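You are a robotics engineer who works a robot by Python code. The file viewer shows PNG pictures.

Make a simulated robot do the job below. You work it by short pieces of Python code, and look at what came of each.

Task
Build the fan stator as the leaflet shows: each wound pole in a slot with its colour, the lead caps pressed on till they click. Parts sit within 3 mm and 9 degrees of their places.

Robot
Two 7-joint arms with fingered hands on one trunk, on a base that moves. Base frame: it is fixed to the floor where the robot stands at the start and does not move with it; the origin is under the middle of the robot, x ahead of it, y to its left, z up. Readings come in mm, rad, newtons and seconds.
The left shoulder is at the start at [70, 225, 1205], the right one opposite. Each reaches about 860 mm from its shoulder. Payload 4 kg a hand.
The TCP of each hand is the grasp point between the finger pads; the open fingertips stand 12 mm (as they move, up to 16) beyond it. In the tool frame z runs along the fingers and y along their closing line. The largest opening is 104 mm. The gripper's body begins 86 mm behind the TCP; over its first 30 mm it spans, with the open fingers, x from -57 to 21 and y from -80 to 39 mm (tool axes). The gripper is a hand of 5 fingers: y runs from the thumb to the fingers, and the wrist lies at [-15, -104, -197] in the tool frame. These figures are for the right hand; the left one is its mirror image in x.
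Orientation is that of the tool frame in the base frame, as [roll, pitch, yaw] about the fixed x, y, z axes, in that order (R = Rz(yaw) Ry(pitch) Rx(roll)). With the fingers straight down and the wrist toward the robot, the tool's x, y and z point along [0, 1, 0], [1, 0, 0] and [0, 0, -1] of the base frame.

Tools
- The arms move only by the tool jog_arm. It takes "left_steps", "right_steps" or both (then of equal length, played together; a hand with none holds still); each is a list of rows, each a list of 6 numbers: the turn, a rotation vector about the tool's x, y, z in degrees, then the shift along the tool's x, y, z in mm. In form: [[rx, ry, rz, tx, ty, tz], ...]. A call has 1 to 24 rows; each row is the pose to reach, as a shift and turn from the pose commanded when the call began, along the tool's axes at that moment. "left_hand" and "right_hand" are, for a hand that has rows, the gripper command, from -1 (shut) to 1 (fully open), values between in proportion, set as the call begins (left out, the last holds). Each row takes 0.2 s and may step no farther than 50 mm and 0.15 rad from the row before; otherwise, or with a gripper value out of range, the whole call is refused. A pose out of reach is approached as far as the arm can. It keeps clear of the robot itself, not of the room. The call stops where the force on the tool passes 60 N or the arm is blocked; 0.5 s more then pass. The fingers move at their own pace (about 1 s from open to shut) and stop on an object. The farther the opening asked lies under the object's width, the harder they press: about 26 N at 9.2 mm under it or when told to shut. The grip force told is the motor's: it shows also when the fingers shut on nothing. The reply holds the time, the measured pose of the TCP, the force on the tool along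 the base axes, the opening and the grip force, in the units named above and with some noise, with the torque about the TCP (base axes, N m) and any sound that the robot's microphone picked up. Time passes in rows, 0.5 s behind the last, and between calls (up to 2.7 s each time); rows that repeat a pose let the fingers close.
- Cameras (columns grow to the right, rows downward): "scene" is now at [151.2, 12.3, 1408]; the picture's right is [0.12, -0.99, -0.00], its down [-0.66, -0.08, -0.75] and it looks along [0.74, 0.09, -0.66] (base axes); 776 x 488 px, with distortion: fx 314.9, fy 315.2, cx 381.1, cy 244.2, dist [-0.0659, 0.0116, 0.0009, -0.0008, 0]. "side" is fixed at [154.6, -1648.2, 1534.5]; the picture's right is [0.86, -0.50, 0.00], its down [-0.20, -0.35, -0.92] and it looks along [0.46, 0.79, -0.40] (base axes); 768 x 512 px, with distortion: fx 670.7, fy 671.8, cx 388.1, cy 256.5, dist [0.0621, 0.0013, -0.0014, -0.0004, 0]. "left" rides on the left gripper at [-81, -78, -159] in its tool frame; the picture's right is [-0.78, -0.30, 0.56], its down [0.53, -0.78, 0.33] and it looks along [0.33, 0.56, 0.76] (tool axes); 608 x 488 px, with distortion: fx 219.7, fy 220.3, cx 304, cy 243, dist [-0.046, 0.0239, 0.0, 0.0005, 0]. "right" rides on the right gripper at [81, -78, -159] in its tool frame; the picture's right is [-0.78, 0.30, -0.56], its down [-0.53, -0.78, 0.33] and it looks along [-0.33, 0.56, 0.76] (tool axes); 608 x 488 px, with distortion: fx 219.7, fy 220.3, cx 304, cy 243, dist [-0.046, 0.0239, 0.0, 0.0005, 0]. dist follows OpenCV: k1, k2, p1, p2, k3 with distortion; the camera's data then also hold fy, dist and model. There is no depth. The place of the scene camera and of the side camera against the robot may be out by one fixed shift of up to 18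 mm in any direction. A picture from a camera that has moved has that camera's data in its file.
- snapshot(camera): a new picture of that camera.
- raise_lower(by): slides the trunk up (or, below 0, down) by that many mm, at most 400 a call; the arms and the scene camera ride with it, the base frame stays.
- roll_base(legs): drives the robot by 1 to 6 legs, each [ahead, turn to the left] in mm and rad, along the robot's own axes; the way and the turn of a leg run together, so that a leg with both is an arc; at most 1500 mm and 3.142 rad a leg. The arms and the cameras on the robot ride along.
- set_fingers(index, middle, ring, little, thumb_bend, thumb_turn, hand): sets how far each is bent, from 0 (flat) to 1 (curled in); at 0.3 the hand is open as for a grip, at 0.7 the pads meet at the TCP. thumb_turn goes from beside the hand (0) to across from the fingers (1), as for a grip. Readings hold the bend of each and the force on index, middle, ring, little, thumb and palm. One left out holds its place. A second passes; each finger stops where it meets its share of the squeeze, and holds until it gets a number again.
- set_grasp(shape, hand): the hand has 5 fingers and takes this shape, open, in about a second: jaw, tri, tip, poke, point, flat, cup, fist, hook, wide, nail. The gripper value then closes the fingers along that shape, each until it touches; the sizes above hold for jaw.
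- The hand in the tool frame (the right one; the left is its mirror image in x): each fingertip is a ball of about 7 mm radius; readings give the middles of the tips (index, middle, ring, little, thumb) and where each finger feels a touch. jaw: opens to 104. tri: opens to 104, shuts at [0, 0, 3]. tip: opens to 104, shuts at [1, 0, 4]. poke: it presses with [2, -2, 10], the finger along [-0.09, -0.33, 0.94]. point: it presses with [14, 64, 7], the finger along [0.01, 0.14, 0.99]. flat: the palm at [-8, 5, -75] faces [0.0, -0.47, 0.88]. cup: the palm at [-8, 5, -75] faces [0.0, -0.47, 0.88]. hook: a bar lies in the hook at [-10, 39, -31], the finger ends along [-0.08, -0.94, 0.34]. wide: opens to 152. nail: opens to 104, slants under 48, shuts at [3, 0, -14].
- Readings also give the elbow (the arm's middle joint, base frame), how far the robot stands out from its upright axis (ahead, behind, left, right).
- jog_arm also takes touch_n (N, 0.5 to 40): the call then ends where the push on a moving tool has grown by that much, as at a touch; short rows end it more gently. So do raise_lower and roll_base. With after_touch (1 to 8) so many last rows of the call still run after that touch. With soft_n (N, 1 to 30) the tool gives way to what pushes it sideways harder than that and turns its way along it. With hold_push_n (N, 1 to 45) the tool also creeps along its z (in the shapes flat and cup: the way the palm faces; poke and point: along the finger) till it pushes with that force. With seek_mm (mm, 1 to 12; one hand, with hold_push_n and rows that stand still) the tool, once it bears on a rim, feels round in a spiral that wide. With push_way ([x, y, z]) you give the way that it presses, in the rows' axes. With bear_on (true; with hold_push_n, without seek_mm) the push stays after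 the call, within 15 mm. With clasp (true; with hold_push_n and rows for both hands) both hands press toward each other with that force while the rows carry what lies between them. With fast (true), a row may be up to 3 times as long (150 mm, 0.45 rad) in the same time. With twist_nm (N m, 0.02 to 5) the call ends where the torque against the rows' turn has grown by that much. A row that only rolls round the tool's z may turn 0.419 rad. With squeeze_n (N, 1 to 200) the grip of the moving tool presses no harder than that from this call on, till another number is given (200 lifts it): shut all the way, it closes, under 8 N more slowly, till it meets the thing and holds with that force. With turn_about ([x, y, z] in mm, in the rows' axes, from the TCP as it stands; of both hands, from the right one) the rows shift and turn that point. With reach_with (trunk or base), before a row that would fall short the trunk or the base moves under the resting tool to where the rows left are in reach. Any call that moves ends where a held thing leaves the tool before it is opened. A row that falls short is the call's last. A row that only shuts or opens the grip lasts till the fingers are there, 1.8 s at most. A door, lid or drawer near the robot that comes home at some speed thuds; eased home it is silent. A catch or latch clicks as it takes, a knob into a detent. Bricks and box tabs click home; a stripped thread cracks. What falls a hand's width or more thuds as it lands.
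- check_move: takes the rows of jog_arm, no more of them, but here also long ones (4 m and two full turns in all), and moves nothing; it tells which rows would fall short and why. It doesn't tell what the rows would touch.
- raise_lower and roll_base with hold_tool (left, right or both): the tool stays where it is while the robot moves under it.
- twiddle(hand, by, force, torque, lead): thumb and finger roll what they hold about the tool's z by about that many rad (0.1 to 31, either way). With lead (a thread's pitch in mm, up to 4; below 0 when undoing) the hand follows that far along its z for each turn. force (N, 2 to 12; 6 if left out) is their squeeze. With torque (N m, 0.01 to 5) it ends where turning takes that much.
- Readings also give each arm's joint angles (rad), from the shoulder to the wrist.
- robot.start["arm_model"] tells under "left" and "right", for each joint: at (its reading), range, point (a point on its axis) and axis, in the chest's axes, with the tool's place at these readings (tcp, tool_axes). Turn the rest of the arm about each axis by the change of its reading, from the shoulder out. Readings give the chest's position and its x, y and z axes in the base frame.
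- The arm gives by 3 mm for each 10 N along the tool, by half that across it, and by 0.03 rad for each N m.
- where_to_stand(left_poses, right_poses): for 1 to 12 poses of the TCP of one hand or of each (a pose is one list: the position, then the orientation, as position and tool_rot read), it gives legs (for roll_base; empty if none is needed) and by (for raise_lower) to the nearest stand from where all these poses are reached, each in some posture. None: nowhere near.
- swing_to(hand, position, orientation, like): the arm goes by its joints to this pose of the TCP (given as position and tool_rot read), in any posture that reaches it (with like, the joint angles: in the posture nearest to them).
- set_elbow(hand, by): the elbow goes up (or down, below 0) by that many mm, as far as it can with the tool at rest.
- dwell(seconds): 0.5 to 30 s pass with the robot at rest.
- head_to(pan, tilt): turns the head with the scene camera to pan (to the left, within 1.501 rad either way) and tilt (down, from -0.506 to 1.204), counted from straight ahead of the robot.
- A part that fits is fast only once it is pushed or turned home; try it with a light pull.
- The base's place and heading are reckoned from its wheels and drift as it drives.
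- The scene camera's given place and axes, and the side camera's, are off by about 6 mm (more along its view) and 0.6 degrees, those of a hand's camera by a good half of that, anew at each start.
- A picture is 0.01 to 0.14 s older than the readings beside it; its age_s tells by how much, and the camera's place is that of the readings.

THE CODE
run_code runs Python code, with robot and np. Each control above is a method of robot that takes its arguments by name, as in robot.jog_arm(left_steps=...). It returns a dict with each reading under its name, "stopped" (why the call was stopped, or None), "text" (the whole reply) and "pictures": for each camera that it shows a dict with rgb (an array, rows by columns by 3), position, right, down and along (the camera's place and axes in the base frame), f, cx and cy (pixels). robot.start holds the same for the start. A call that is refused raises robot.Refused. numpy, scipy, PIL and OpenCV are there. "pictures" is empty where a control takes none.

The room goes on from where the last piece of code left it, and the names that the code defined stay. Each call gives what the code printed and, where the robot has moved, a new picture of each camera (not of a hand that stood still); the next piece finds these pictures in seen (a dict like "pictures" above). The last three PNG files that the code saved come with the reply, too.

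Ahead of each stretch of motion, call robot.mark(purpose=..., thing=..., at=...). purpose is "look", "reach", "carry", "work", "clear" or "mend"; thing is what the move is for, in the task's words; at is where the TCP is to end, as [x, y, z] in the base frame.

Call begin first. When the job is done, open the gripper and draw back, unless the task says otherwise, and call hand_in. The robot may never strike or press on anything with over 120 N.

Request:
begin()

```text
The code runs in /workdir/runs/start0.
time: 0.0
left_position: [586.4, 77.4, 1125.0]
left_tool_rot: [3.141, -0.002, 1.571]
left_contact_force: [0.0, 0.1, -0.3]
left_ft_torque: [0.0, 0.03, 0.0]
left_width: 103.6
left_grip_force: 0.0
left_shape: jaw
left_bend: [0.3, 0.3, 0.3, 0.3, 0.3, 0.97]
left_finger forces: [0.0, 0.1, 0.0, 0.1, 0.0, 0.0]
left_fingertips: [[-6.2, 57.5, 3.5], [10.8, 59.2, 3.8], [28.0, 60.1, -0.2], [43.1, 57.4, -18.9], [0.0, -59.0, 1.4]]
left_joint angles: [1.204, 0.225, -0.672, 1.717, 0.553, -2.0, 0.77]
left_elbow: [379.8, 282.4, 1102.6]
right_position: [477.8, -274.4, 1208.2]
right_tool_rot: [-3.14, 0.0, 1.572]
right_contact_force: [-0.1, -0.8, 0.0]
right_ft_torque: [0.02, -0.02, -0.03]
right_width: 103.7
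right_grip_force: 0.0
right_shape: jaw
right_bend: [0.3, 0.3, 0.3, 0.3, 0.3, 0.97]
right_finger forces: [0.0, 0.0, 0.0, 0.0, 0.0, 0.0]
right_fingertips: [[6.0, 58.5, 3.1], [-11.3, 58.9, 4.2], [-27.8, 59.9, -0.4], [-42.3, 57.2, -18.5], [-0.2, -59.7, 1.8]]
right_joint angles: [1.422, 0.965, -0.653, 2.042, -1.866, 1.943, -2.321]
right_elbow: [268.1, -490.5, 1188.8]
trunk travel left (down, up): [-700.0, 240.0]
robot x, y, heading: [0.1, 3.2, -0.001]
stands out: [663.0, 270.0, 357.0, 570.0]
chest position: [0.6, 0.0, 1206.0]
chest axes: [[1.0, 0.0, -0.0002], [0.0, 1.0, 0.0001], [0.0002, -0.0001, 1.0]]
head pan, tilt: [0.122, 0.726]
at 0 s; pictures: scene, right, left, side
```

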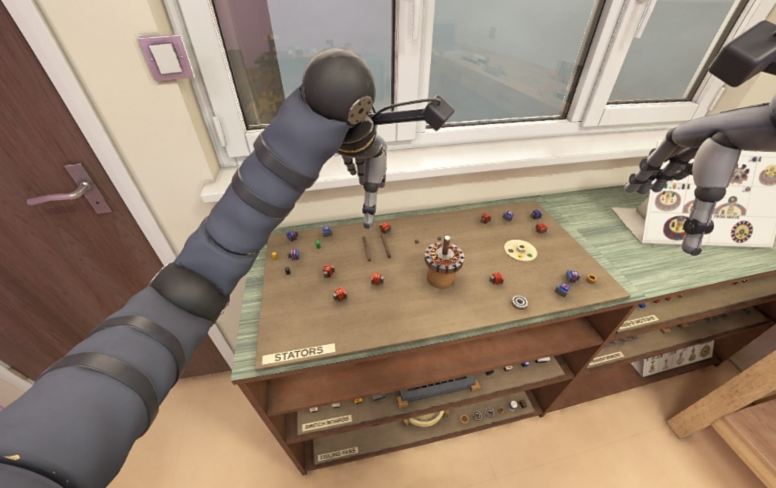

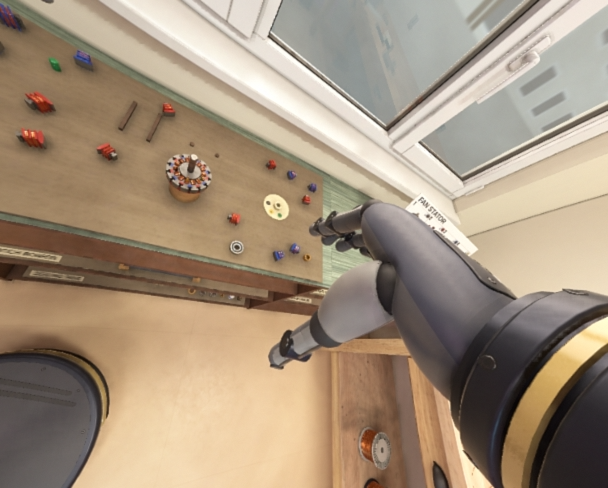

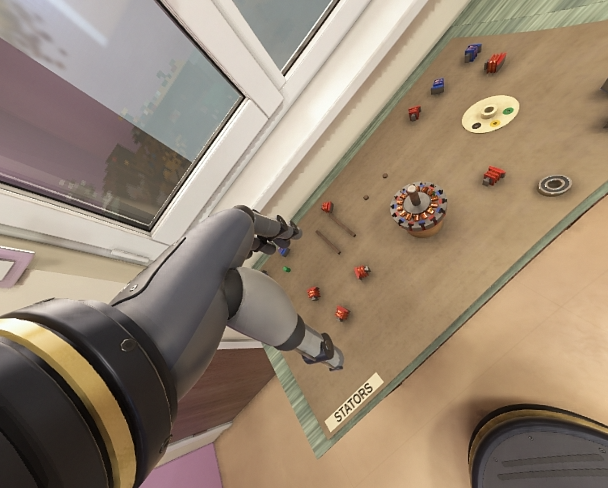

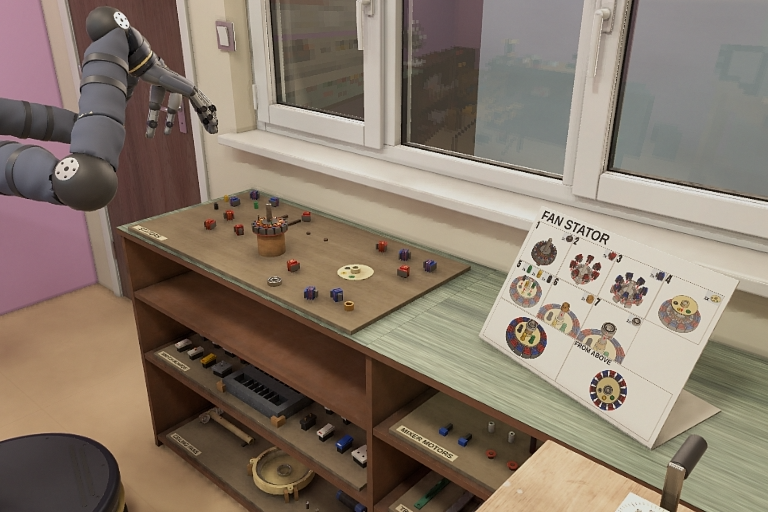

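```python
import numpy as np, cv2, os
from PIL import Image
print(os.getcwd(), os.listdir('.'))
st=robot.start
print(st.keys())
for k,v in st['pictures'].items():
    print(k,{a:(b if a!='rgb' else b.shape) for a,b in v.items()})
def crop(p,x0,y0,x1,y1,s,name,interp=cv2.INTER_CUBIC):
    im=p['rgb'] if isinstance(p,dict) else p
    c=np.ascontiguousarray(im[y0:y1,x0:x1]).astype(np.uint8)
    c=cv2.resize(c,None,fx=s,fy=s,interpolation=interp)
    Image.fromarray(c).save(name)
P=st['pictures']
crop(P['side'],470,190,750,460,4,'a.png')
crop(P['scene'],250,190,630,380,3.5,'b.png')
print(st['arm_model'])
```

```text
/workdir/runs/start0 ['now.json', '.link', '.new', '.mark', '.shown', 'printed.txt', 'pics']
dict_keys(['stopped', 'text', 'time', 'left_position', 'left_tool_rot', 'left_contact_force', 'left_ft_torque', 'left_width', 'left_grip_force', 'left_shape', 'left_bend', 'left_finger forces', 'left_fingertips', 'left_joint angles', 'left_elbow', 'right_position', 'right_tool_rot', 'right_contact_force', 'right_ft_torque', 'right_width', 'right_grip_force', 'right_shape', 'right_bend', 'right_finger forces', 'right_fingertips', 'right_joint angles', 'right_elbow', 'trunk travel left (down, up)', 'robot x, y, heading', 'stands out', 'chest position', 'chest axes', 'head pan, tilt', 'pictures', 'arm_model'])
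scene {'position': array([ 151.2,   12.3, 1408. ]), 'right': array([ 1.218e-01, -9.925e-01, -1.000e-04]), 'down': array([-0.6594, -0.0809, -0.7474]), 'along': array([ 0.7419,  0.0912, -0.6643]), 'f': 314.9, 'cx': 381.1, 'cy': 244.2, 'fy': 315.2, 'dist': array([-0.0659,  0.0116,  0.0009, -0.0008,  0.    ]), 'model': 'radial', 'age_s': 0.05, 'rgb': (488, 776, 3)}
right {'position': array([ 399.8, -193.1, 1367.1]), 'right': array([ 0.2977, -0.7766,  0.5552]), 'down': array([-0.7764, -0.5354, -0.3325]), 'along': array([ 0.5554, -0.3321, -0.7623]), 'f': 219.7, 'cx': 304.0, 'cy': 243.0, 'fy': 220.3, 'dist': array([-0.046 ,  0.0239,  0.    ,  0.0005,  0.    ]), 'model': 'radial', 'age_s': 0.016, 'rgb': (488, 608, 3)}
left {'position': array([ 507.6,   -4. , 1284.3]), 'right': array([-0.297 , -0.7762, -0.5561]), 'down': array([-0.7772,  0.5348, -0.3315]), 'along': array([ 0.5547,  0.3338, -0.7622]), 'f': 219.7, 'cx': 304.0, 'cy': 243.0, 'fy': 220.3, 'dist': array([-0.046 ,  0.0239,  0.    ,  0.0005,  0.    ]), 'model': 'radial', 'age_s': 0.046, 'rgb': (488, 608, 3)}
side {'position': array([  154.6, -1648.2,  1534.5]), 'right': array([ 0.8637, -0.504 ,  0.    ]), 'down': array([-0.2014, -0.3451, -0.9167]), 'along': array([ 0.462 ,  0.7918, -0.3996]), 'f': 670.7, 'cx': 388.1, 'cy': 256.5, 'fy': 671.8, 'dist': array([ 0.0621,  0.0013, -0.0014, -0.0004,  0.    ]), 'model': 'radial', 'age_s': 0.028, 'rgb': (512, 768, 3)}
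{'left': {'at': [1.2048, 0.22445, -0.6723, 1.71828, 0.55344, -1.99945, 0.77039], 'range': [[-1.15192, 2.96706], [-0.40143, 2.56563], [-2.56563, 2.56563], [0.03491, 2.51327], [-2.86234, 2.86234], [-2.00713, 2.00713], [-3.00197, 3.00197]], 'point': [[69.8, 155.1, 0.1], [69.8, 225.1, 0.1], [159.9, 247.2, -34.5], [378.4, 286.4, -101.4], [424.5, 226.2, -34.4], [481.7, 92.8, 118.4], [514.8, 92.8, 74.5]], 'axis': [[0.0, -1.0, 0.0001], [0.3577, 0.0001, 0.9338], [-0.9104, -0.2226, 0.3487], [-0.0601, -0.7628, -0.6438], [-0.2712, 0.6332, -0.7249], [-0.556, -0.7178, -0.419], [-0.6019, 0.0, 0.7986]], 'slides': [False, False, False, False, False, False, False], 'tcp': [586.1, 77.7, -78.8], 'tool_axes': [[-0.0001, 1.0, -0.0002], [1.0, 0.0001, 0.0001], [0.0001, -0.0002, -1.0]]}, 'right': {'at': [1.42175, 0.96552, -0.65188, 2.04221, -1.86541, 1.94255, -2.32181], 'range': [[-1.15192, 2.96706], [-0.40143, 2.56563], [-2.56563, 2.56563], [0.03491, 2.51327], [-2.86234, 2.86234], [-2.00713, 2.00713], [-3.00197, 3.00197]], 'point': [[69.8, -154.9, 0.1], [69.8, -224.9, 0.1], [125.5, -306.3, -8.2], [267.7, -489.3, -13.5], [311.9, -433.3, 58.2], [372.8, -289.7, 200.1], [405.9, -289.7, 156.1]], 'axis': [[0.0, -1.0, 0.0001], [-0.1482, -0.0001, -0.989], [0.5627, -0.8224, -0.0843], [-0.5565, -0.4522, 0.697], [0.289, 0.6811, 0.6727], [-0.5838, 0.6823, -0.44], [0.6019, 0.0, -0.7985]], 'slides': [False, False, False, False, False, False, False], 'tcp': [477.3, -274.7, 2.8], 'tool_axes': [[0.0, 1.0, 0.0], [1.0, 0.0, 0.0002], [0.0002, 0.0, -1.0]]}}
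at 0 s; pictures: a.png, b.png
```

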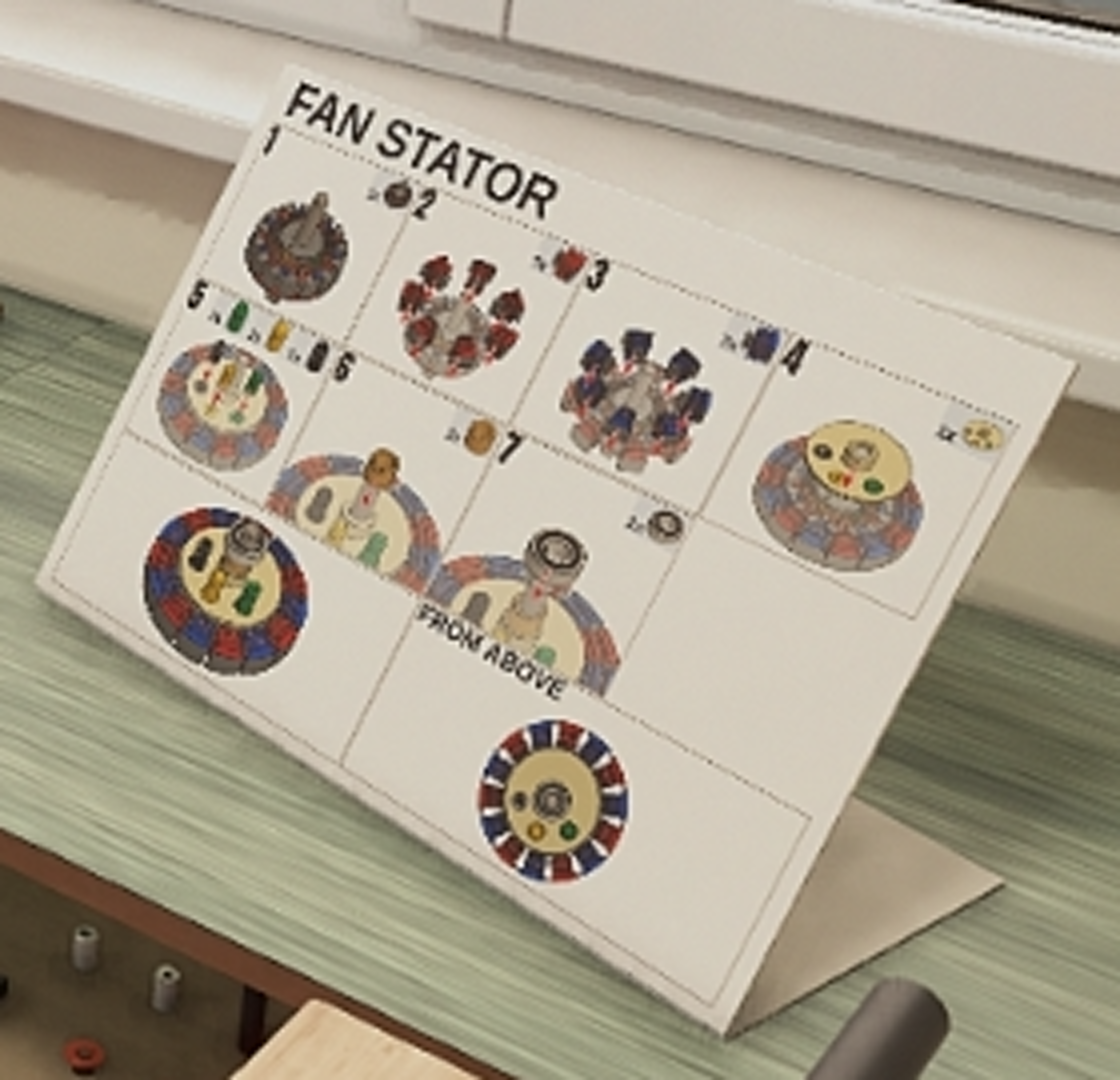

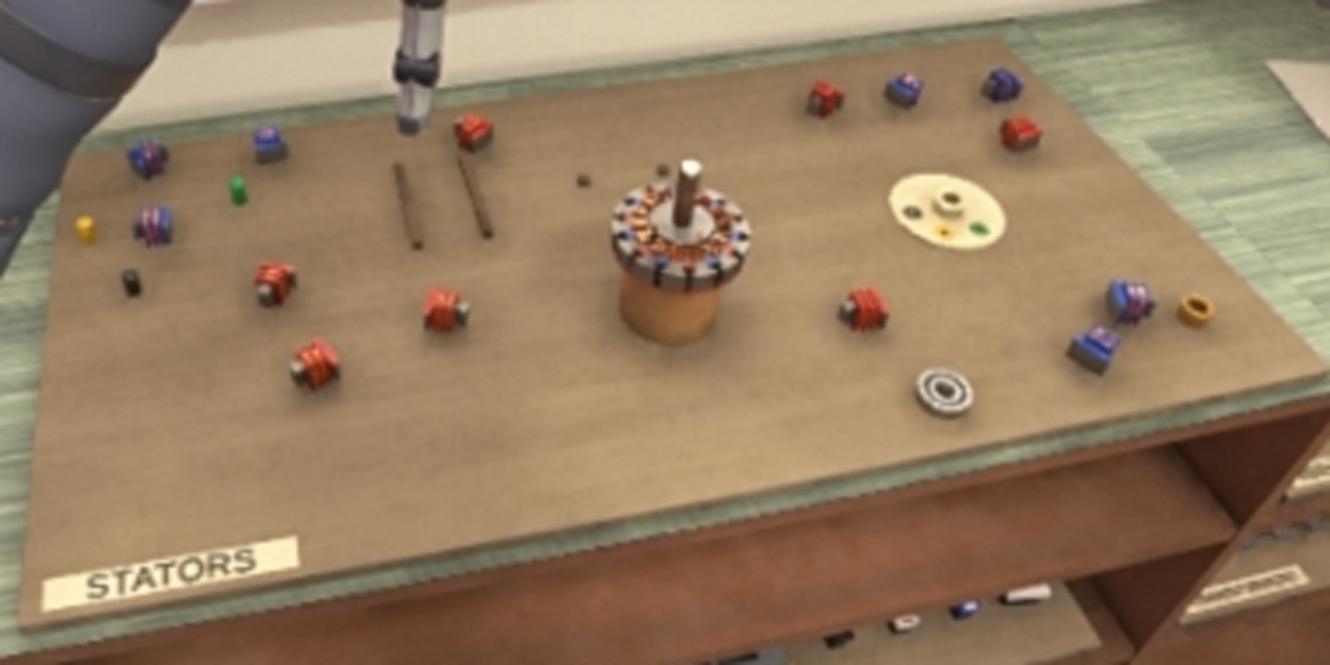

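```python
import time
from scipy.spatial.transform import Rotation as Rot
from scipy.optimize import least_squares
def Kd(p):
    return np.array([[p['f'],0,p['cx']],[0,p.get('fy',p['f']),p['cy']],[0,0,1.]]), np.array(p['dist'],float)
def camR(p):
    R=np.array([p['right'],p['down'],p['along']],float).T
    U,_,Vt=np.linalg.svd(R); return U@Vt
def proj(p,X):
    X=np.atleast_2d(np.array(X,float)); K,d=Kd(p)
    Xc=(X-p['position'])@camR(p)
    uv,_=cv2.projectPoints(Xc.reshape(-1,1,3),np.zeros(3),np.zeros(3),K,d)
    return uv.reshape(-1,2)
def ray(p,uv):
    uv=np.atleast_2d(np.array(uv,float)); K,d=Kd(p)
    n=cv2.undistortPointsIter(uv.reshape(-1,1,2),K,d,None,None,(cv2.TERM_CRITERIA_COUNT|cv2.TERM_CRITERIA_EPS,50,1e-9)).reshape(-1,2)
    v=np.c_[n,np.ones(len(n))]@camR(p).T
    return v/np.linalg.norm(v,axis=1,keepdims=True)
def onz(p,uv,z):
    r=ray(p,uv); t=(z-p['position'][2])/r[:,2]
    return p['position']+r*t[:,None]
def tri(obs):
    A=np.zeros((3,3));b=np.zeros(3)
    for p,uv in obs:
        r=ray(p,uv)[0]; M=np.eye(3)-np.outer(r,r); A+=M;b+=M@p['position']
    X=np.linalg.solve(A,b)
    return X,[np.round(proj(p,X)[0]-uv,1) for p,uv in obs]
def avg(cam,n=8):
    ps=[]
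    for i in range(n):
        r=robot.snapshot(camera=cam)
        ps.append(r['pictures'][cam])
    p=dict(ps[-1]); p['rgb']=np.mean([q['rgb'].astype(np.float32) for q in ps],0)
    for k in ['position','right','down','along']: p[k]=np.mean([q[k] for q in ps],0)
    return p
t=time.time()
A0={c:avg(c,6) for c in ['side','scene','left','right']}
print(time.time()-t)
r=robot.snapshot(camera='side'); print(r['text'], r.keys())
crop(A0['side'],470,190,750,460,4,'a.png',cv2.INTER_LANCZOS4)
crop(A0['left'],260,20,608,350,3.5,'b.png')
crop(A0['side'],180,170,480,340,4.5,'c.png')
```

```text
20.07887864112854
taken dict_keys(['stopped', 'text', 'taken', 'pictures'])
at 0 s; pictures: a.png, b.png, c.png
```

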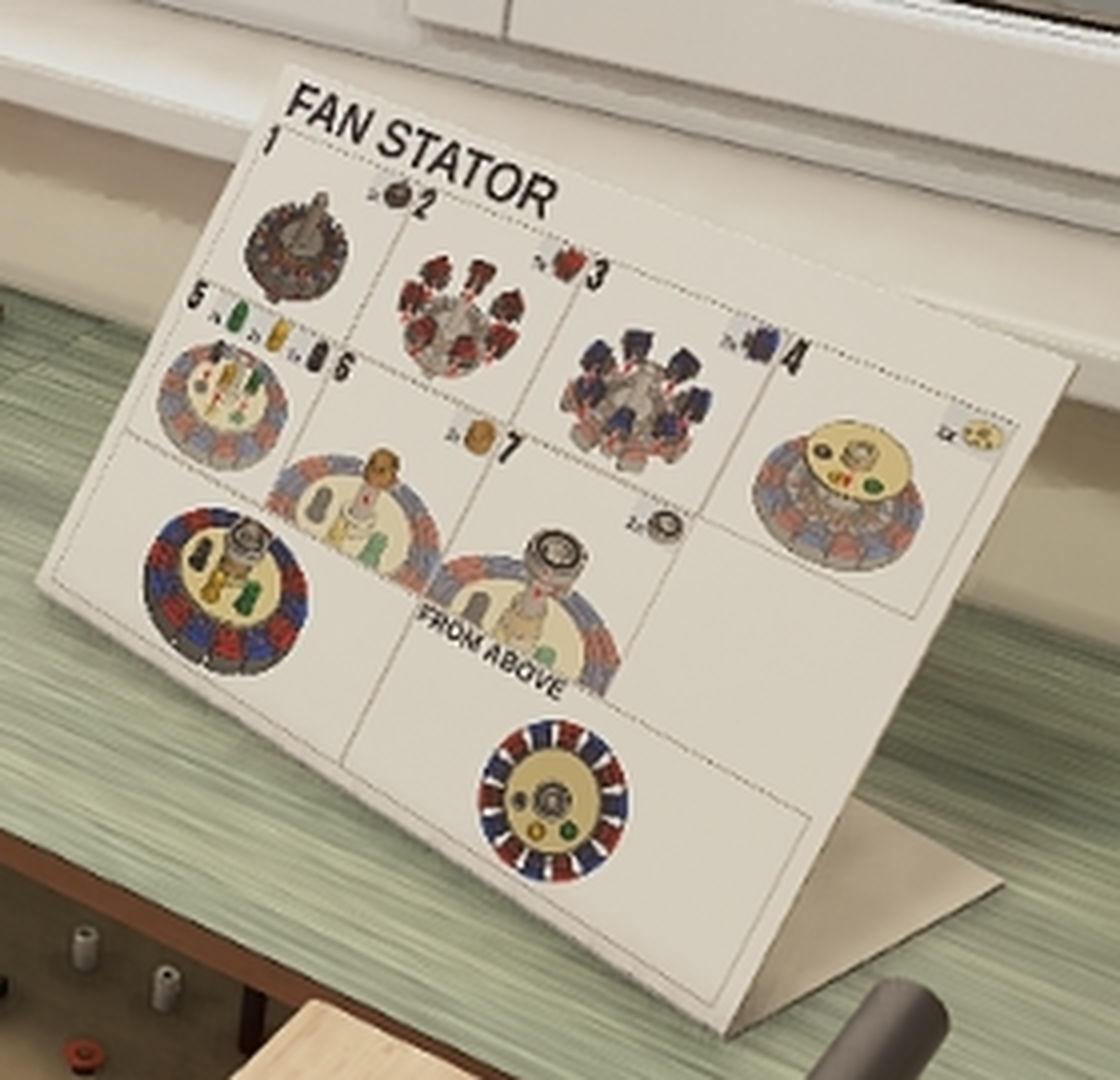

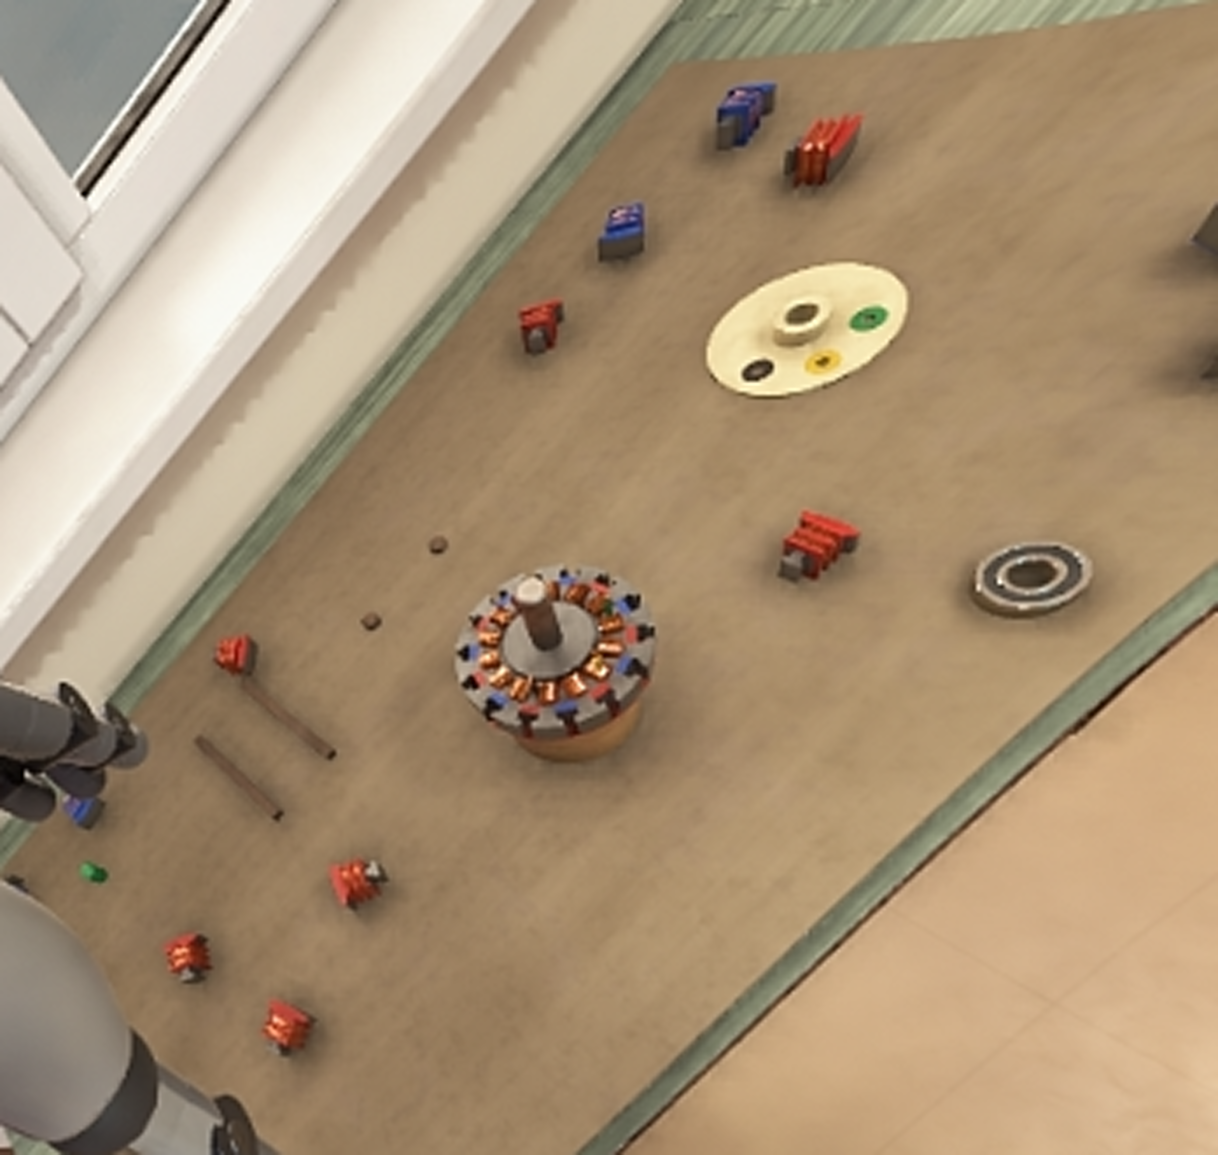

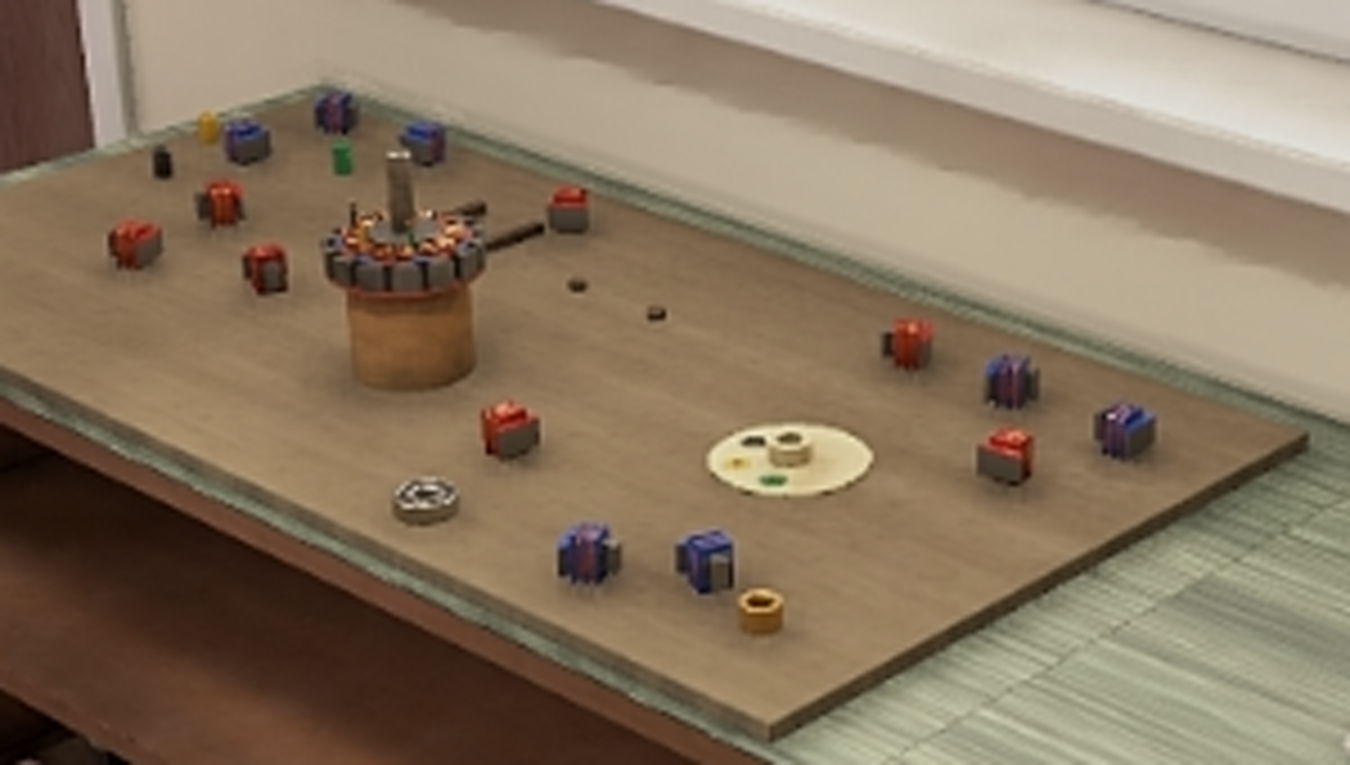

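```python
def uncrop(xy,x0,y0,s): return np.array([x0+(xy[0]+.5)/s-.5,y0+(xy[1]+.5)/s-.5])
L=lambda x,y:(A0['left'],uncrop((x,y),260,20,3.5))
S=lambda x,y:(A0['side'],uncrop((x,y),180,170,4.5))
C=lambda x,y:(A0['scene'],uncrop((x,y),250,190,3.5))
pts={'shafttop':[L(531,588),S(398,155),C(690,166)],
'dot1':[L(371,621),S(577,285),C(584,181)],
'dot2':[L(438,545),S(656,314),C(662,170)],
'green':[L(869,318),S(773,480),C(979,229)],
'yel':[L(823,361),S(738,462),C(945,232)],
'blk':[L(757,370),S(753,441),C(912,213)],
'brg':[L(1032,573),S(425,493),C(944,390)],
'corner':[L(668,63),S(1307,437),C(1000,39)],
'gcap':[L(93,872),S(343,158),C(238,190)],
}
for k,o in pts.items():
    X,e=tri(o); print(k,X.round(1),e)
crop(A0['right'],0,0,340,290,3.5,'a.png')
crop(A0['scene'],410,225,480,295,14,'b.png')
crop(A0['left'],380,170,460,250,13,'c.png')
```

```text
shafttop [712.9 -68.  956.7] [array([1.1, 1.1]), array([-1.4,  2.8]), array([-0.1, -4.6])]
dot1 [845.1  -3.6 826.5] [array([1.1, 0.8]), array([-1.7,  3.2]), array([-0.3, -4.7])]
dot2 [868.8 -68.1 824.3] [array([0.8, 0.6]), array([-1.9,  3.4]), array([-0.1, -4.5])]
green [ 823.4 -314.9  824.5] [array([ 2.3, -0.4]), array([-1.7,  3.1]), array([-1. , -3.8])]
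yel [ 816.2 -286.3  825.2] [array([ 2.3, -0.4]), array([-1.8,  3.2]), array([-1.1, -3.9])]
blk [ 836.7 -264.9  824.9] [array([2. , 0.1]), array([-1.6,  3.1]), array([-0.9, -4. ])]
brg [ 649.1 -250.1  833.2] [array([4. , 0.9]), array([-1.4,  2.6]), array([-1.3, -4.5])]
corner [1120.1 -403.9  816.7] [array([ 2.7, -0.5]), array([-1.2,  3.1]), array([-1.3, -3.6])]
gcap [791.3 268.1 836.9] [array([0.4, 1.6]), array([-1.6,  3.3]), array([ 0.5, -5.4])]
at 0 s; pictures: a.png, b.png, c.png
```

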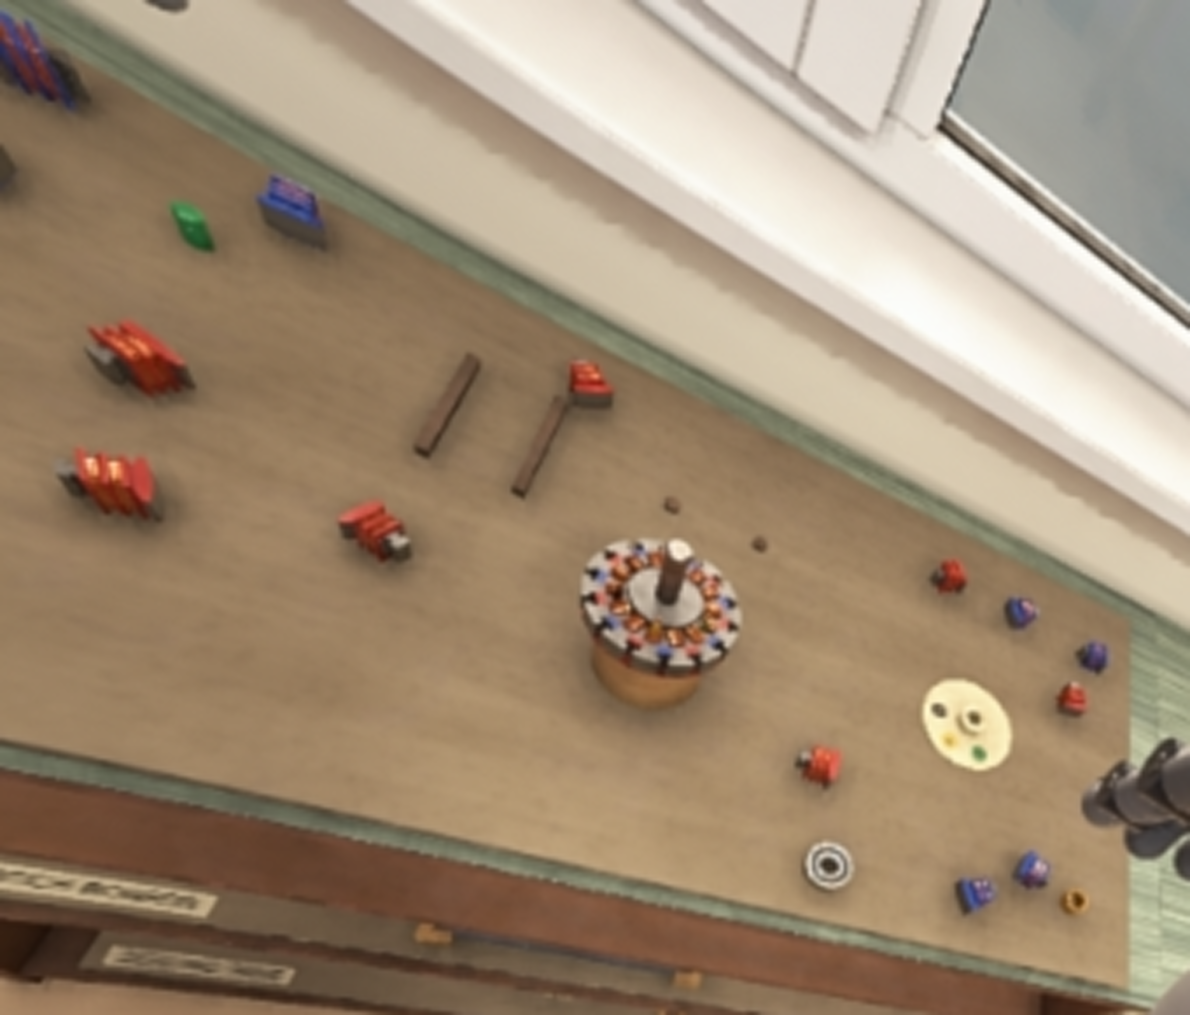

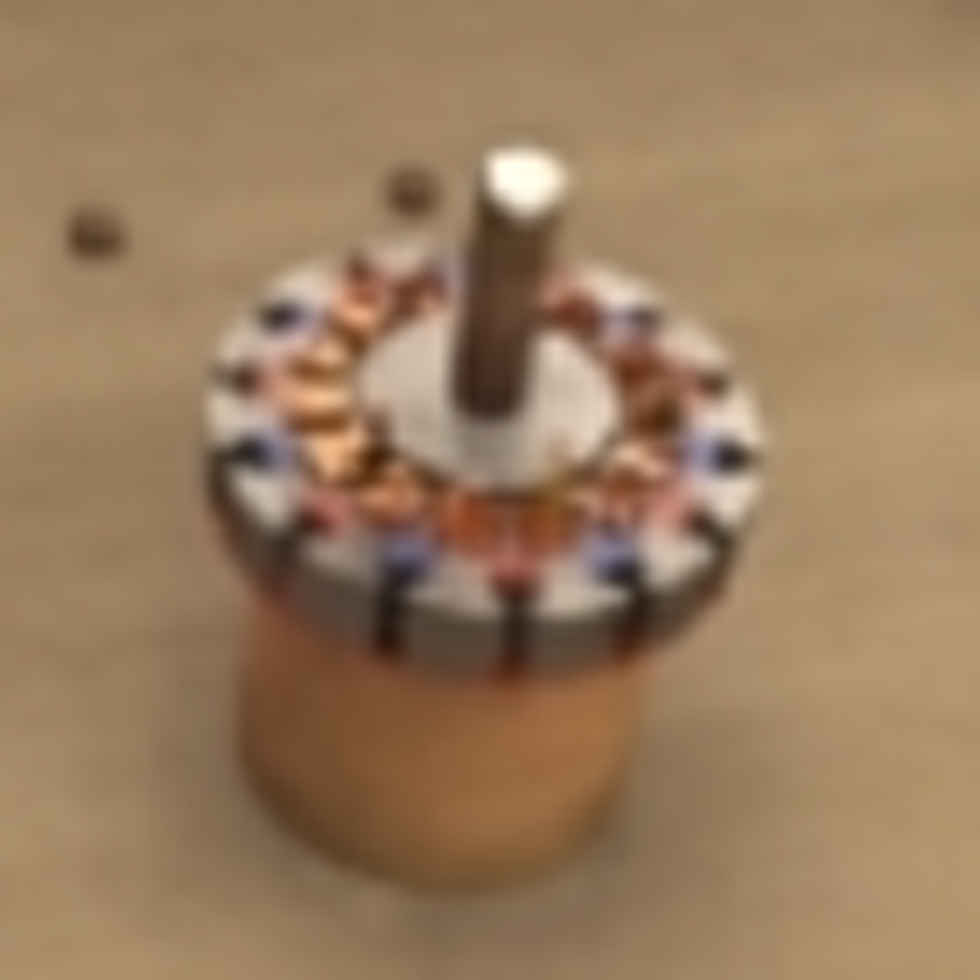

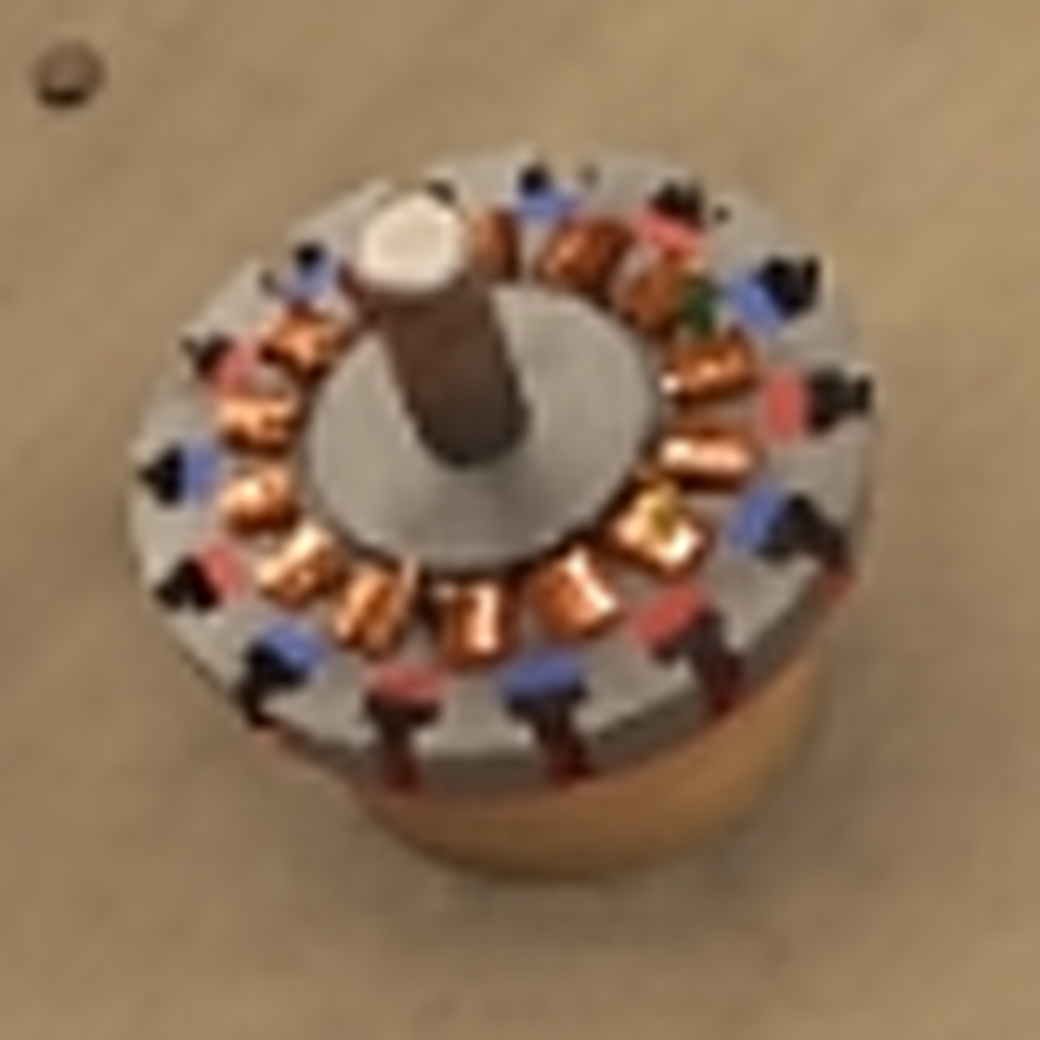

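```python
Rr=lambda x,y:(A0['right'],uncrop((x,y),0,0,3.5))
pts={'shafttop':[L(531,588),S(398,155),C(690,166),Rr(680,550)],
'dot1':[L(371,621),S(577,285),C(584,181),Rr(672,505)],
'dot2':[L(438,545),S(656,314),C(662,170),Rr(760,544)],
'green':[L(869,318),S(773,480),C(979,229),Rr(979,753)],
'yel':[L(823,361),S(738,462),C(945,232),Rr(950,739)],
'blk':[L(757,370),S(753,441),C(912,213),Rr(938,710)],
'platehole':[L(801,314),S(790,439),C(950,199),Rr(974,718)],
'brg':[L(1032,573),S(425,493),C(944,390),Rr(829,865)],
'corner':[L(668,63),S(1307,437),C(1000,39),Rr(1130,620)],
'cornerFR':[S(773,727),C(1335,366),Rr(1128,977)],
'gcap':[L(93,872),S(343,158),C(238,190),Rr(192,226)],
'ycap':[S(207,128),C(85,230)],
'kcap':[S(162,163),C(131,283)],
'spacer':[S(761,608),C(1195,310),Rr(1075,902)],
'R1':[L(288,1026),S(135,244),C(316,365),Rr(112,484)],
'R2':[L(188,957),S(221,203),C(275,284),Rr(139,358)],
'R3':[L(357,882),S(266,268),C(444,311),Rr(375,531)],
'R4':[L(236,655),S(569,210),C(474,132),Rr(590,384)],
'R5':[L(817,546),S(510,430),C(865,310),Rr(821,765)],
'R6':[L(541,326),S(909,344),C(825,99),Rr(950,576)],
'R7':[L(823,150),S(1006,456),C(1020,133),Rr(1072,699)],
'B1':[S(246,142),C(154,226)],
'B2':[S(336,112),C(148,158)],
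'B3':[S(423,143),C(269,145),Rr(292,210)],
'B4':[L(622,232),S(1011,381),C(905,90),Rr(1021,611)],
'B5':[L(744,115),S(1125,430),C(1002,85),Rr(1094,657)],
'B6':[S(588,553),C(1095,350),Rr(976,894)],
'B7':[S(706,562),C(1130,301),Rr(1033,870)],
}
cams=['scene','side','left','right']
def adj(p,d):
    q=dict(p); R=Rot.from_rotvec(d[3:]).as_matrix()@camR(p)
    q['position']=p['position']+d[:3]; q['right'],q['down'],q['along']=R.T; return q
names=list(pts); X0=np.array([tri(pts[k])[0] for k in names])
idc={id(A0[c]):i for i,c in enumerate(cams)}
sig={'scene':(8,.01),'side':(8,.01),'left':(2.5,.005),'right':(2.5,.005)}
def res(x):
    D=x[:24].reshape(4,6); X=x[24:].reshape(-1,3); Q=[adj(A0[c],D[i]) for i,c in enumerate(cams)]
    r=[]
    for k,Xi in zip(names,X):
        w=0.7 if k[0] in 'RB' else 0.3
        for p,uv in pts[k]: r+=list((proj(Q[idc[id(p)]],Xi)[0]-uv)/w)
    for i,c in enumerate(cams): r+=list(D[i,:3]/sig[c][0])+list(D[i,3:]/sig[c][1])
    zs=X[[i for i,k in enumerate(names) if k[0] in 'RB'],2]; r+=list((zs-zs.mean())/1.0)
    return np.array(r)
s=least_squares(res,np.r_[np.zeros(24),X0.ravel()],x_scale='jac')
D0=s.x[:24].reshape(4,6); print(np.c_[D0[:,:3],np.degrees(D0[:,3:])].round(2), np.sqrt(np.mean(s.fun**2)))
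M0={k:X for k,X in zip(names,s.x[24:].reshape(-1,3))}
for k in names: print(k,M0[k].round(1))
Q0={c:adj(A0[c],D0[i]) for i,c in enumerate(cams)}
zt=M0['corner'][2]
print('mat FL',onz(Q0['scene'],uncrop((20,628),250,190,3.5),zt))
print('bench FL',onz(Q0['scene'],(232,381),zt-8),onz(Q0['scene'],(630,305),zt-8))
print('sill',tri([(Q0['scene'],np.array([202,197.])),(Q0['side'],np.array([219,137.]))]))
print('leaflet', [onz(Q0['side'],u,zt-8).round() for u in [(479,335),(651,449),(721,411)]])
print(onz(Q0['scene'],(668,420),0),onz(Q0['side'],(548,440),750))
def topview(p,x0,x1,y0,y1,z,s):
    xs=np.arange(x1,x0,-1/s); ys=np.arange(y1,y0,-1/s)
    XX,YY=np.meshgrid(xs,ys,indexing='ij'); uv=proj(p,np.c_[XX.ravel(),YY.ravel(),np.full(XX.size,z)]).reshape(*XX.shape,2).astype(np.float32)
    return np.clip(cv2.remap(p['rgb'].astype(np.float32),uv[...,0],uv[...,1],cv2.INTER_CUBIC),0,255).astype(np.uint8)
Image.fromarray(topview(Q0['scene'],350,1200,-700,500,zt+10,1.0)).save('a.png')
```

```text
[[ 2.36 -9.22 -2.47  0.78 -0.93  0.22]
 [ 3.39 -1.62  4.32 -0.58  0.05  0.03]
 [ 0.88  0.33  1.84 -0.15  0.05 -0.04]
 [-1.44  0.73 -2.02 -0.31  0.05 -0.15]] 0.7548654254563113
shafttop [721.5 -70.3 950. ]
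dot1 [856.4  -4.  818.5]
dot2 [879.6 -69.8 817.2]
green [ 831.8 -319.   819.1]
yel [ 824.9 -290.1  819.5]
blk [ 845.6 -268.5  819.2]
platehole [ 853.5 -297.9  830.1]
brg [ 656.4 -254.2  826.5]
corner [1130.5 -407.2  813.2]
cornerFR [ 716.9 -545.   814.4]
gcap [804.1 274.2 825.8]
ycap [742.6 381.2 826.2]
kcap [692.3 325.  825.5]
spacer [ 753.5 -457.4  824.9]
R1 [627.5 170.8 830.7]
R2 [700.5 217.9 830.5]
R3 [687.   90.4 830.6]
R4 [895.3  91.9 830.6]
R5 [ 722.4 -210.3  830.2]
R6 [ 978.4 -213.   830.3]
R7 [ 947.1 -376.4  830.7]
B1 [751.6 326.5 830.2]
B2 [830.5 359.4 830.3]
B3 [858.9 263.5 830.5]
B4 [1003.1 -288.7  830.1]
B5 [1020.3 -380.4  830.1]
B6 [ 700.9 -367.   830.1]
B7 [ 750.2 -406.1  830.4]
mat FL [[427.23983055 299.70098081 813.18788154]]
bench FL [[400.12400505 340.10193983 805.18788154]] [[ 689.98921275 -537.03594373  805.18788154]]
sill (array([794.8877106 , 571.22511176, 973.30668861]), [array([-0.1, -0.8]), array([-0.3,  0.6])])
leaflet [array([[ 950., -682.,  805.]]), array([[  973., -1106.,   805.]]), array([[ 1160., -1097.,   805.]])]
[[  770.44590992 -1144.66510818     0.        ]] [[ 894.01909567 -960.11988898  750.        ]]
at 0 s; pictures: a.png
```

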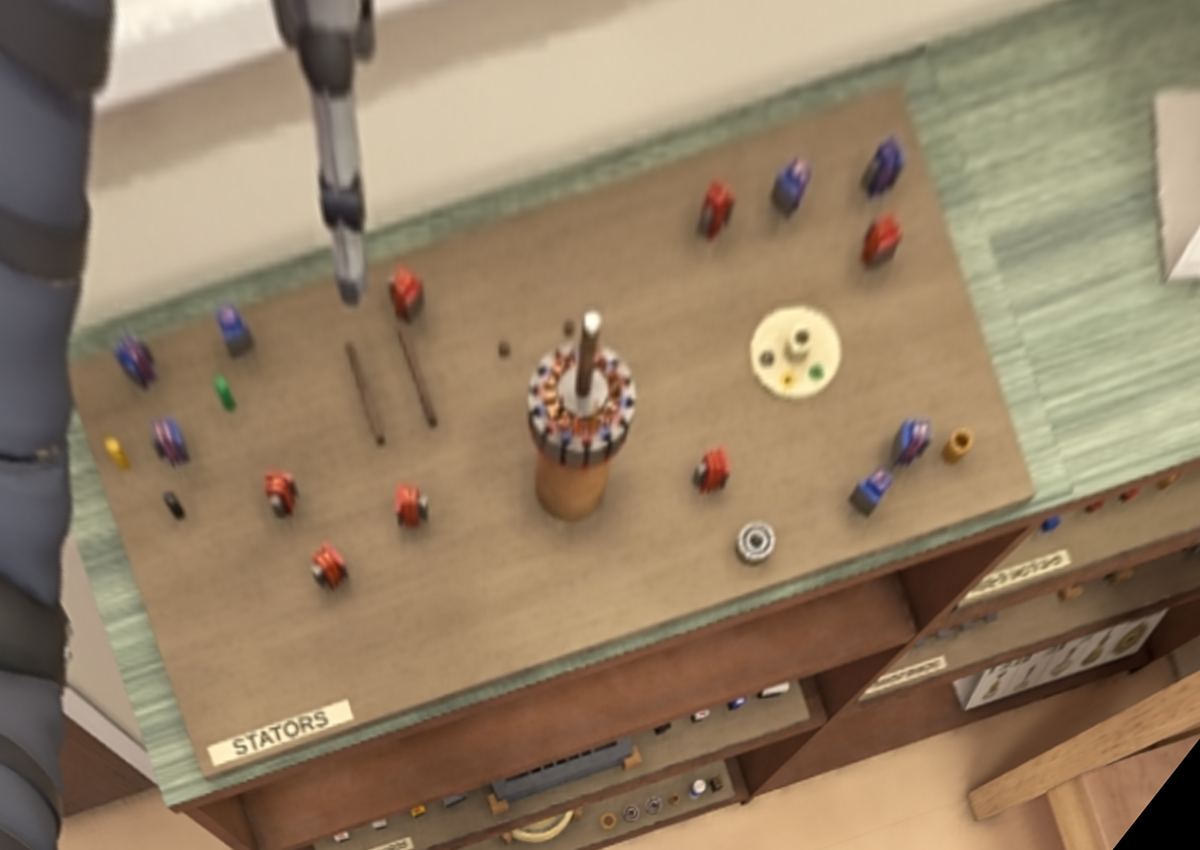

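```python
AM=st['arm_model']
def rv(v): return Rot.from_rotvec(v).as_matrix()
def rod(a,t):
    K=np.array([[0,-a[2],a[1]],[a[2],0,-a[0]],[-a[1],a[0],0]]); return np.eye(3)+np.sin(t)*K+(1-np.cos(t))*K@K
ARM={h:dict(at=np.array(AM[h]['at']),rng=np.array(AM[h]['range']),pt=np.array(AM[h]['point']),ax=np.array(AM[h]['axis'])/np.linalg.norm(AM[h]['axis'],axis=1,keepdims=True),tcp=np.array(AM[h]['tcp']),R=np.array(AM[h]['tool_axes']).T) for h in ['left','right']}
def fk(h,q,full=False):
    a=ARM[h]; R=np.eye(3); t=np.zeros(3); ps=[];axs=[]
    for i in range(7):
        ps.append(R@a['pt'][i]+t); axs.append(R@a['ax'][i])
        Ri=rod(a['ax'][i],q[i]-a['at'][i]); ti=a['pt'][i]-Ri@a['pt'][i]
        t=R@ti+t; R=R@Ri
    p=R@a['tcp']+t; Rt=R@a['R']
    return (p,Rt,np.array(ps),np.array(axs)) if full else (p,Rt)
def ik(h,p,R,q0,it=60,m=0.03):
    a=ARM[h]; q=np.array(q0,float); lo=a['rng'][:,0]+m; hi=a['rng'][:,1]-m
    for k in range(it):
        pc,Rc,ps,axs=fk(h,q,True)
        e=np.r_[(p-pc)/300,Rot.from_matrix(R@Rc.T).as_rotvec()]
        if np.linalg.norm(e)<1e-3: return q,True
        J=np.r_[np.cross(axs,pc-ps).T/300,axs.T]
        free=np.ones(7,bool)
        for _ in range(3):
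            Jf=J*free; dq=Jf.T@np.linalg.solve(Jf@Jf.T+1e-3*np.eye(6),e)
            bad=((q>=hi-1e-6)&(dq>0))|((q<=lo+1e-6)&(dq<0))
            if not bad.any(): break
            free&=~bad
        dq*=min(1,0.3/(np.abs(dq).max()+1e-9)); q=np.clip(q+dq,lo,hi)
    return q,False
Rdown=np.array([[0,1,0],[1,0,0],[0,0,-1.]]).T
def Rz(d): return rod(np.array([0,0,1.]),np.radians(d))
def Ry(d): return rod(np.array([0,1.,0]),np.radians(d))
def Rx(d): return rod(np.array([1.,0,0]),np.radians(d))
rng=np.random.default_rng(0)
# yaw range for the right hand, continuous from neutral
def yawrange(h,p,q0):
    q,ok=ik(h,p,Rdown,q0,200)
    if not ok: return None
    out=[]
    for sg in (-1,1):
        qq=q.copy(); last=0
        for y in range(10,200,10):
            qq,ok=ik(h,p,Rz(sg*y)@Rdown,qq)
            if not ok: break
            last=sg*y
        out.append(last)
    return out,q.round(2)
for h,sg in (('right',-1),('left',1)):
  for z in (-150,-250,-350):
    for p in [(440,0),(500,55),(560,0),(700,300),(400,300)]:
        print(h,z,p,yawrange(h,np.array([p[0],sg*p[1],z]),ARM[h]['at']))
crop(A0['side'],190,90,560,260,3.5,'a.png')
crop(A0['scene'],190,100,776,230,2.4,'b.png')
print(onz(Q0['right'],[(0,352),(60,356),(95,378),(108,410),(95,450),(72,487)],0).round())
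print(onz(Q0['right'],[(0,352),(60,356),(95,378),(108,410),(95,450),(72,487)],250).round())
```

```text
right -150 (440, 0) ([-190, 70], array([ 1.41,  0.31, -1.26,  2.14, -2.24,  1.96, -1.57]))
right -150 (500, 55) ([-190, 50], array([ 1.28,  0.45, -1.1 ,  2.06, -2.34,  1.88, -1.86]))
right -150 (560, 0) ([-120, 50], array([ 1.33,  0.27, -1.14,  1.75, -2.4 ,  1.78, -1.95]))
right -150 (700, 300) ([-100, 10], array([ 1.26,  0.68, -0.85,  1.29, -2.24,  1.39, -2.74]))
right -150 (400, 300) ([0, 30], array([ 0.8 ,  1.5 , -0.57,  2.48, -1.94,  1.37, -2.17]))
right -250 (440, 0) ([-190, 70], array([ 1.1 ,  0.33, -1.32,  2.14, -2.59,  1.89, -1.65]))
right -250 (500, 55) ([-190, 60], array([ 1.06,  0.48, -1.19,  2.06, -2.57,  1.73, -1.87]))
right -250 (560, 0) ([-130, 50], array([ 1.14,  0.29, -1.22,  1.74, -2.58,  1.64, -1.92]))
right -250 (700, 300) ([-100, 10], array([ 1.09,  0.69, -0.88,  1.29, -2.3 ,  1.2 , -2.7 ]))
right -250 (400, 300) ([0, 90], array([ 0.54,  1.51, -0.76,  2.47, -2.34,  1.13, -2.04]))
right -350 (440, 0) ([-190, 70], array([ 0.91,  0.36, -1.43,  2.03, -2.83,  1.7 , -1.67]))
right -350 (500, 55) ([-190, 60], array([ 0.86,  0.49, -1.26,  1.95, -2.79,  1.55, -1.87]))
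right -350 (560, 0) ([-110, 50], array([ 0.96,  0.29, -1.28,  1.65, -2.75,  1.47, -1.92]))
right -350 (700, 300) ([-90, 10], array([ 0.95,  0.64, -0.92,  1.18, -2.37,  0.99, -2.7 ]))
right -350 (400, 300) ([-190, 30], array([ 0.36,  1.39, -0.92,  2.34, -2.7 ,  1.  , -1.94]))
left -150 (440, 0) ([-190, 120], array([ 1.38,  0.3 , -1.24,  2.14,  0.88, -1.98,  1.56]))
left -150 (500, 55) ([-190, 120], array([ 1.16,  0.38, -0.96,  2.06,  0.69, -1.98,  1.17]))
left -150 (560, 0) ([-160, 120], array([ 1.08,  0.1 , -0.83,  1.75,  0.42, -1.95,  0.92]))
left -150 (700, 300) ([-70, 100], array([ 1.12,  0.54, -0.53,  1.29,  0.68, -1.52,  0.27]))
left -150 (400, 300) ([-190, 0], array([ 0.51,  1.43, -0.24,  2.48,  1.18, -1.45,  0.94]))
left -250 (440, 0) ([-190, 70], array([ 0.93,  0.27, -1.16,  2.14,  0.4 , -1.98,  1.31]))
left -250 (500, 55) ([-190, 110], array([ 0.78,  0.33, -0.87,  2.06,  0.33, -1.87,  0.98]))
left -250 (560, 0) ([-170, 130], array([ 0.89,  0.16, -0.92,  1.74,  0.3 , -1.76,  0.95]))
left -250 (700, 300) ([-70, 100], array([ 0.95,  0.56, -0.56,  1.29,  0.65, -1.33,  0.3 ]))
left -250 (400, 300) ([-190, 0], array([ 0.05,  1.4 , -0.21,  2.47,  0.81, -1.22,  1.01]))
left -350 (440, 0) ([-190, 50], array([ 0.6 ,  0.27, -1.12,  2.03,  0.08, -1.77,  1.15]))
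left -350 (500, 55) ([-190, 60], array([ 0.6 ,  0.37, -0.96,  1.95,  0.18, -1.62,  1.  ]))
left -350 (560, 0) ([-150, 60], array([ 0.74,  0.19, -0.99,  1.64,  0.18, -1.54,  0.98]))
left -350 (700, 300) ([-60, 90], array([ 0.82,  0.53, -0.61,  1.18,  0.61, -1.1 ,  0.3 ]))
left -350 (400, 300) ([-190, 100], array([-0.11,  1.21, -0.35,  2.34,  0.47, -1.1 ,  0.98]))
[[ 209.  181.    0.]
 [ 236.   32.    0.]
 [ 199. -120.    0.]
 [ 115. -234.    0.]
 [   3. -279.    0.]
 [ -84. -285.    0.]]
[[ 244.  113.  250.]
 [ 266.   -9.  250.]
 [ 236. -133.  250.]
 [ 167. -227.  250.]
 [  76. -263.  250.]
 [   4. -268.  250.]]
at 0 s; pictures: a.png, b.png
```

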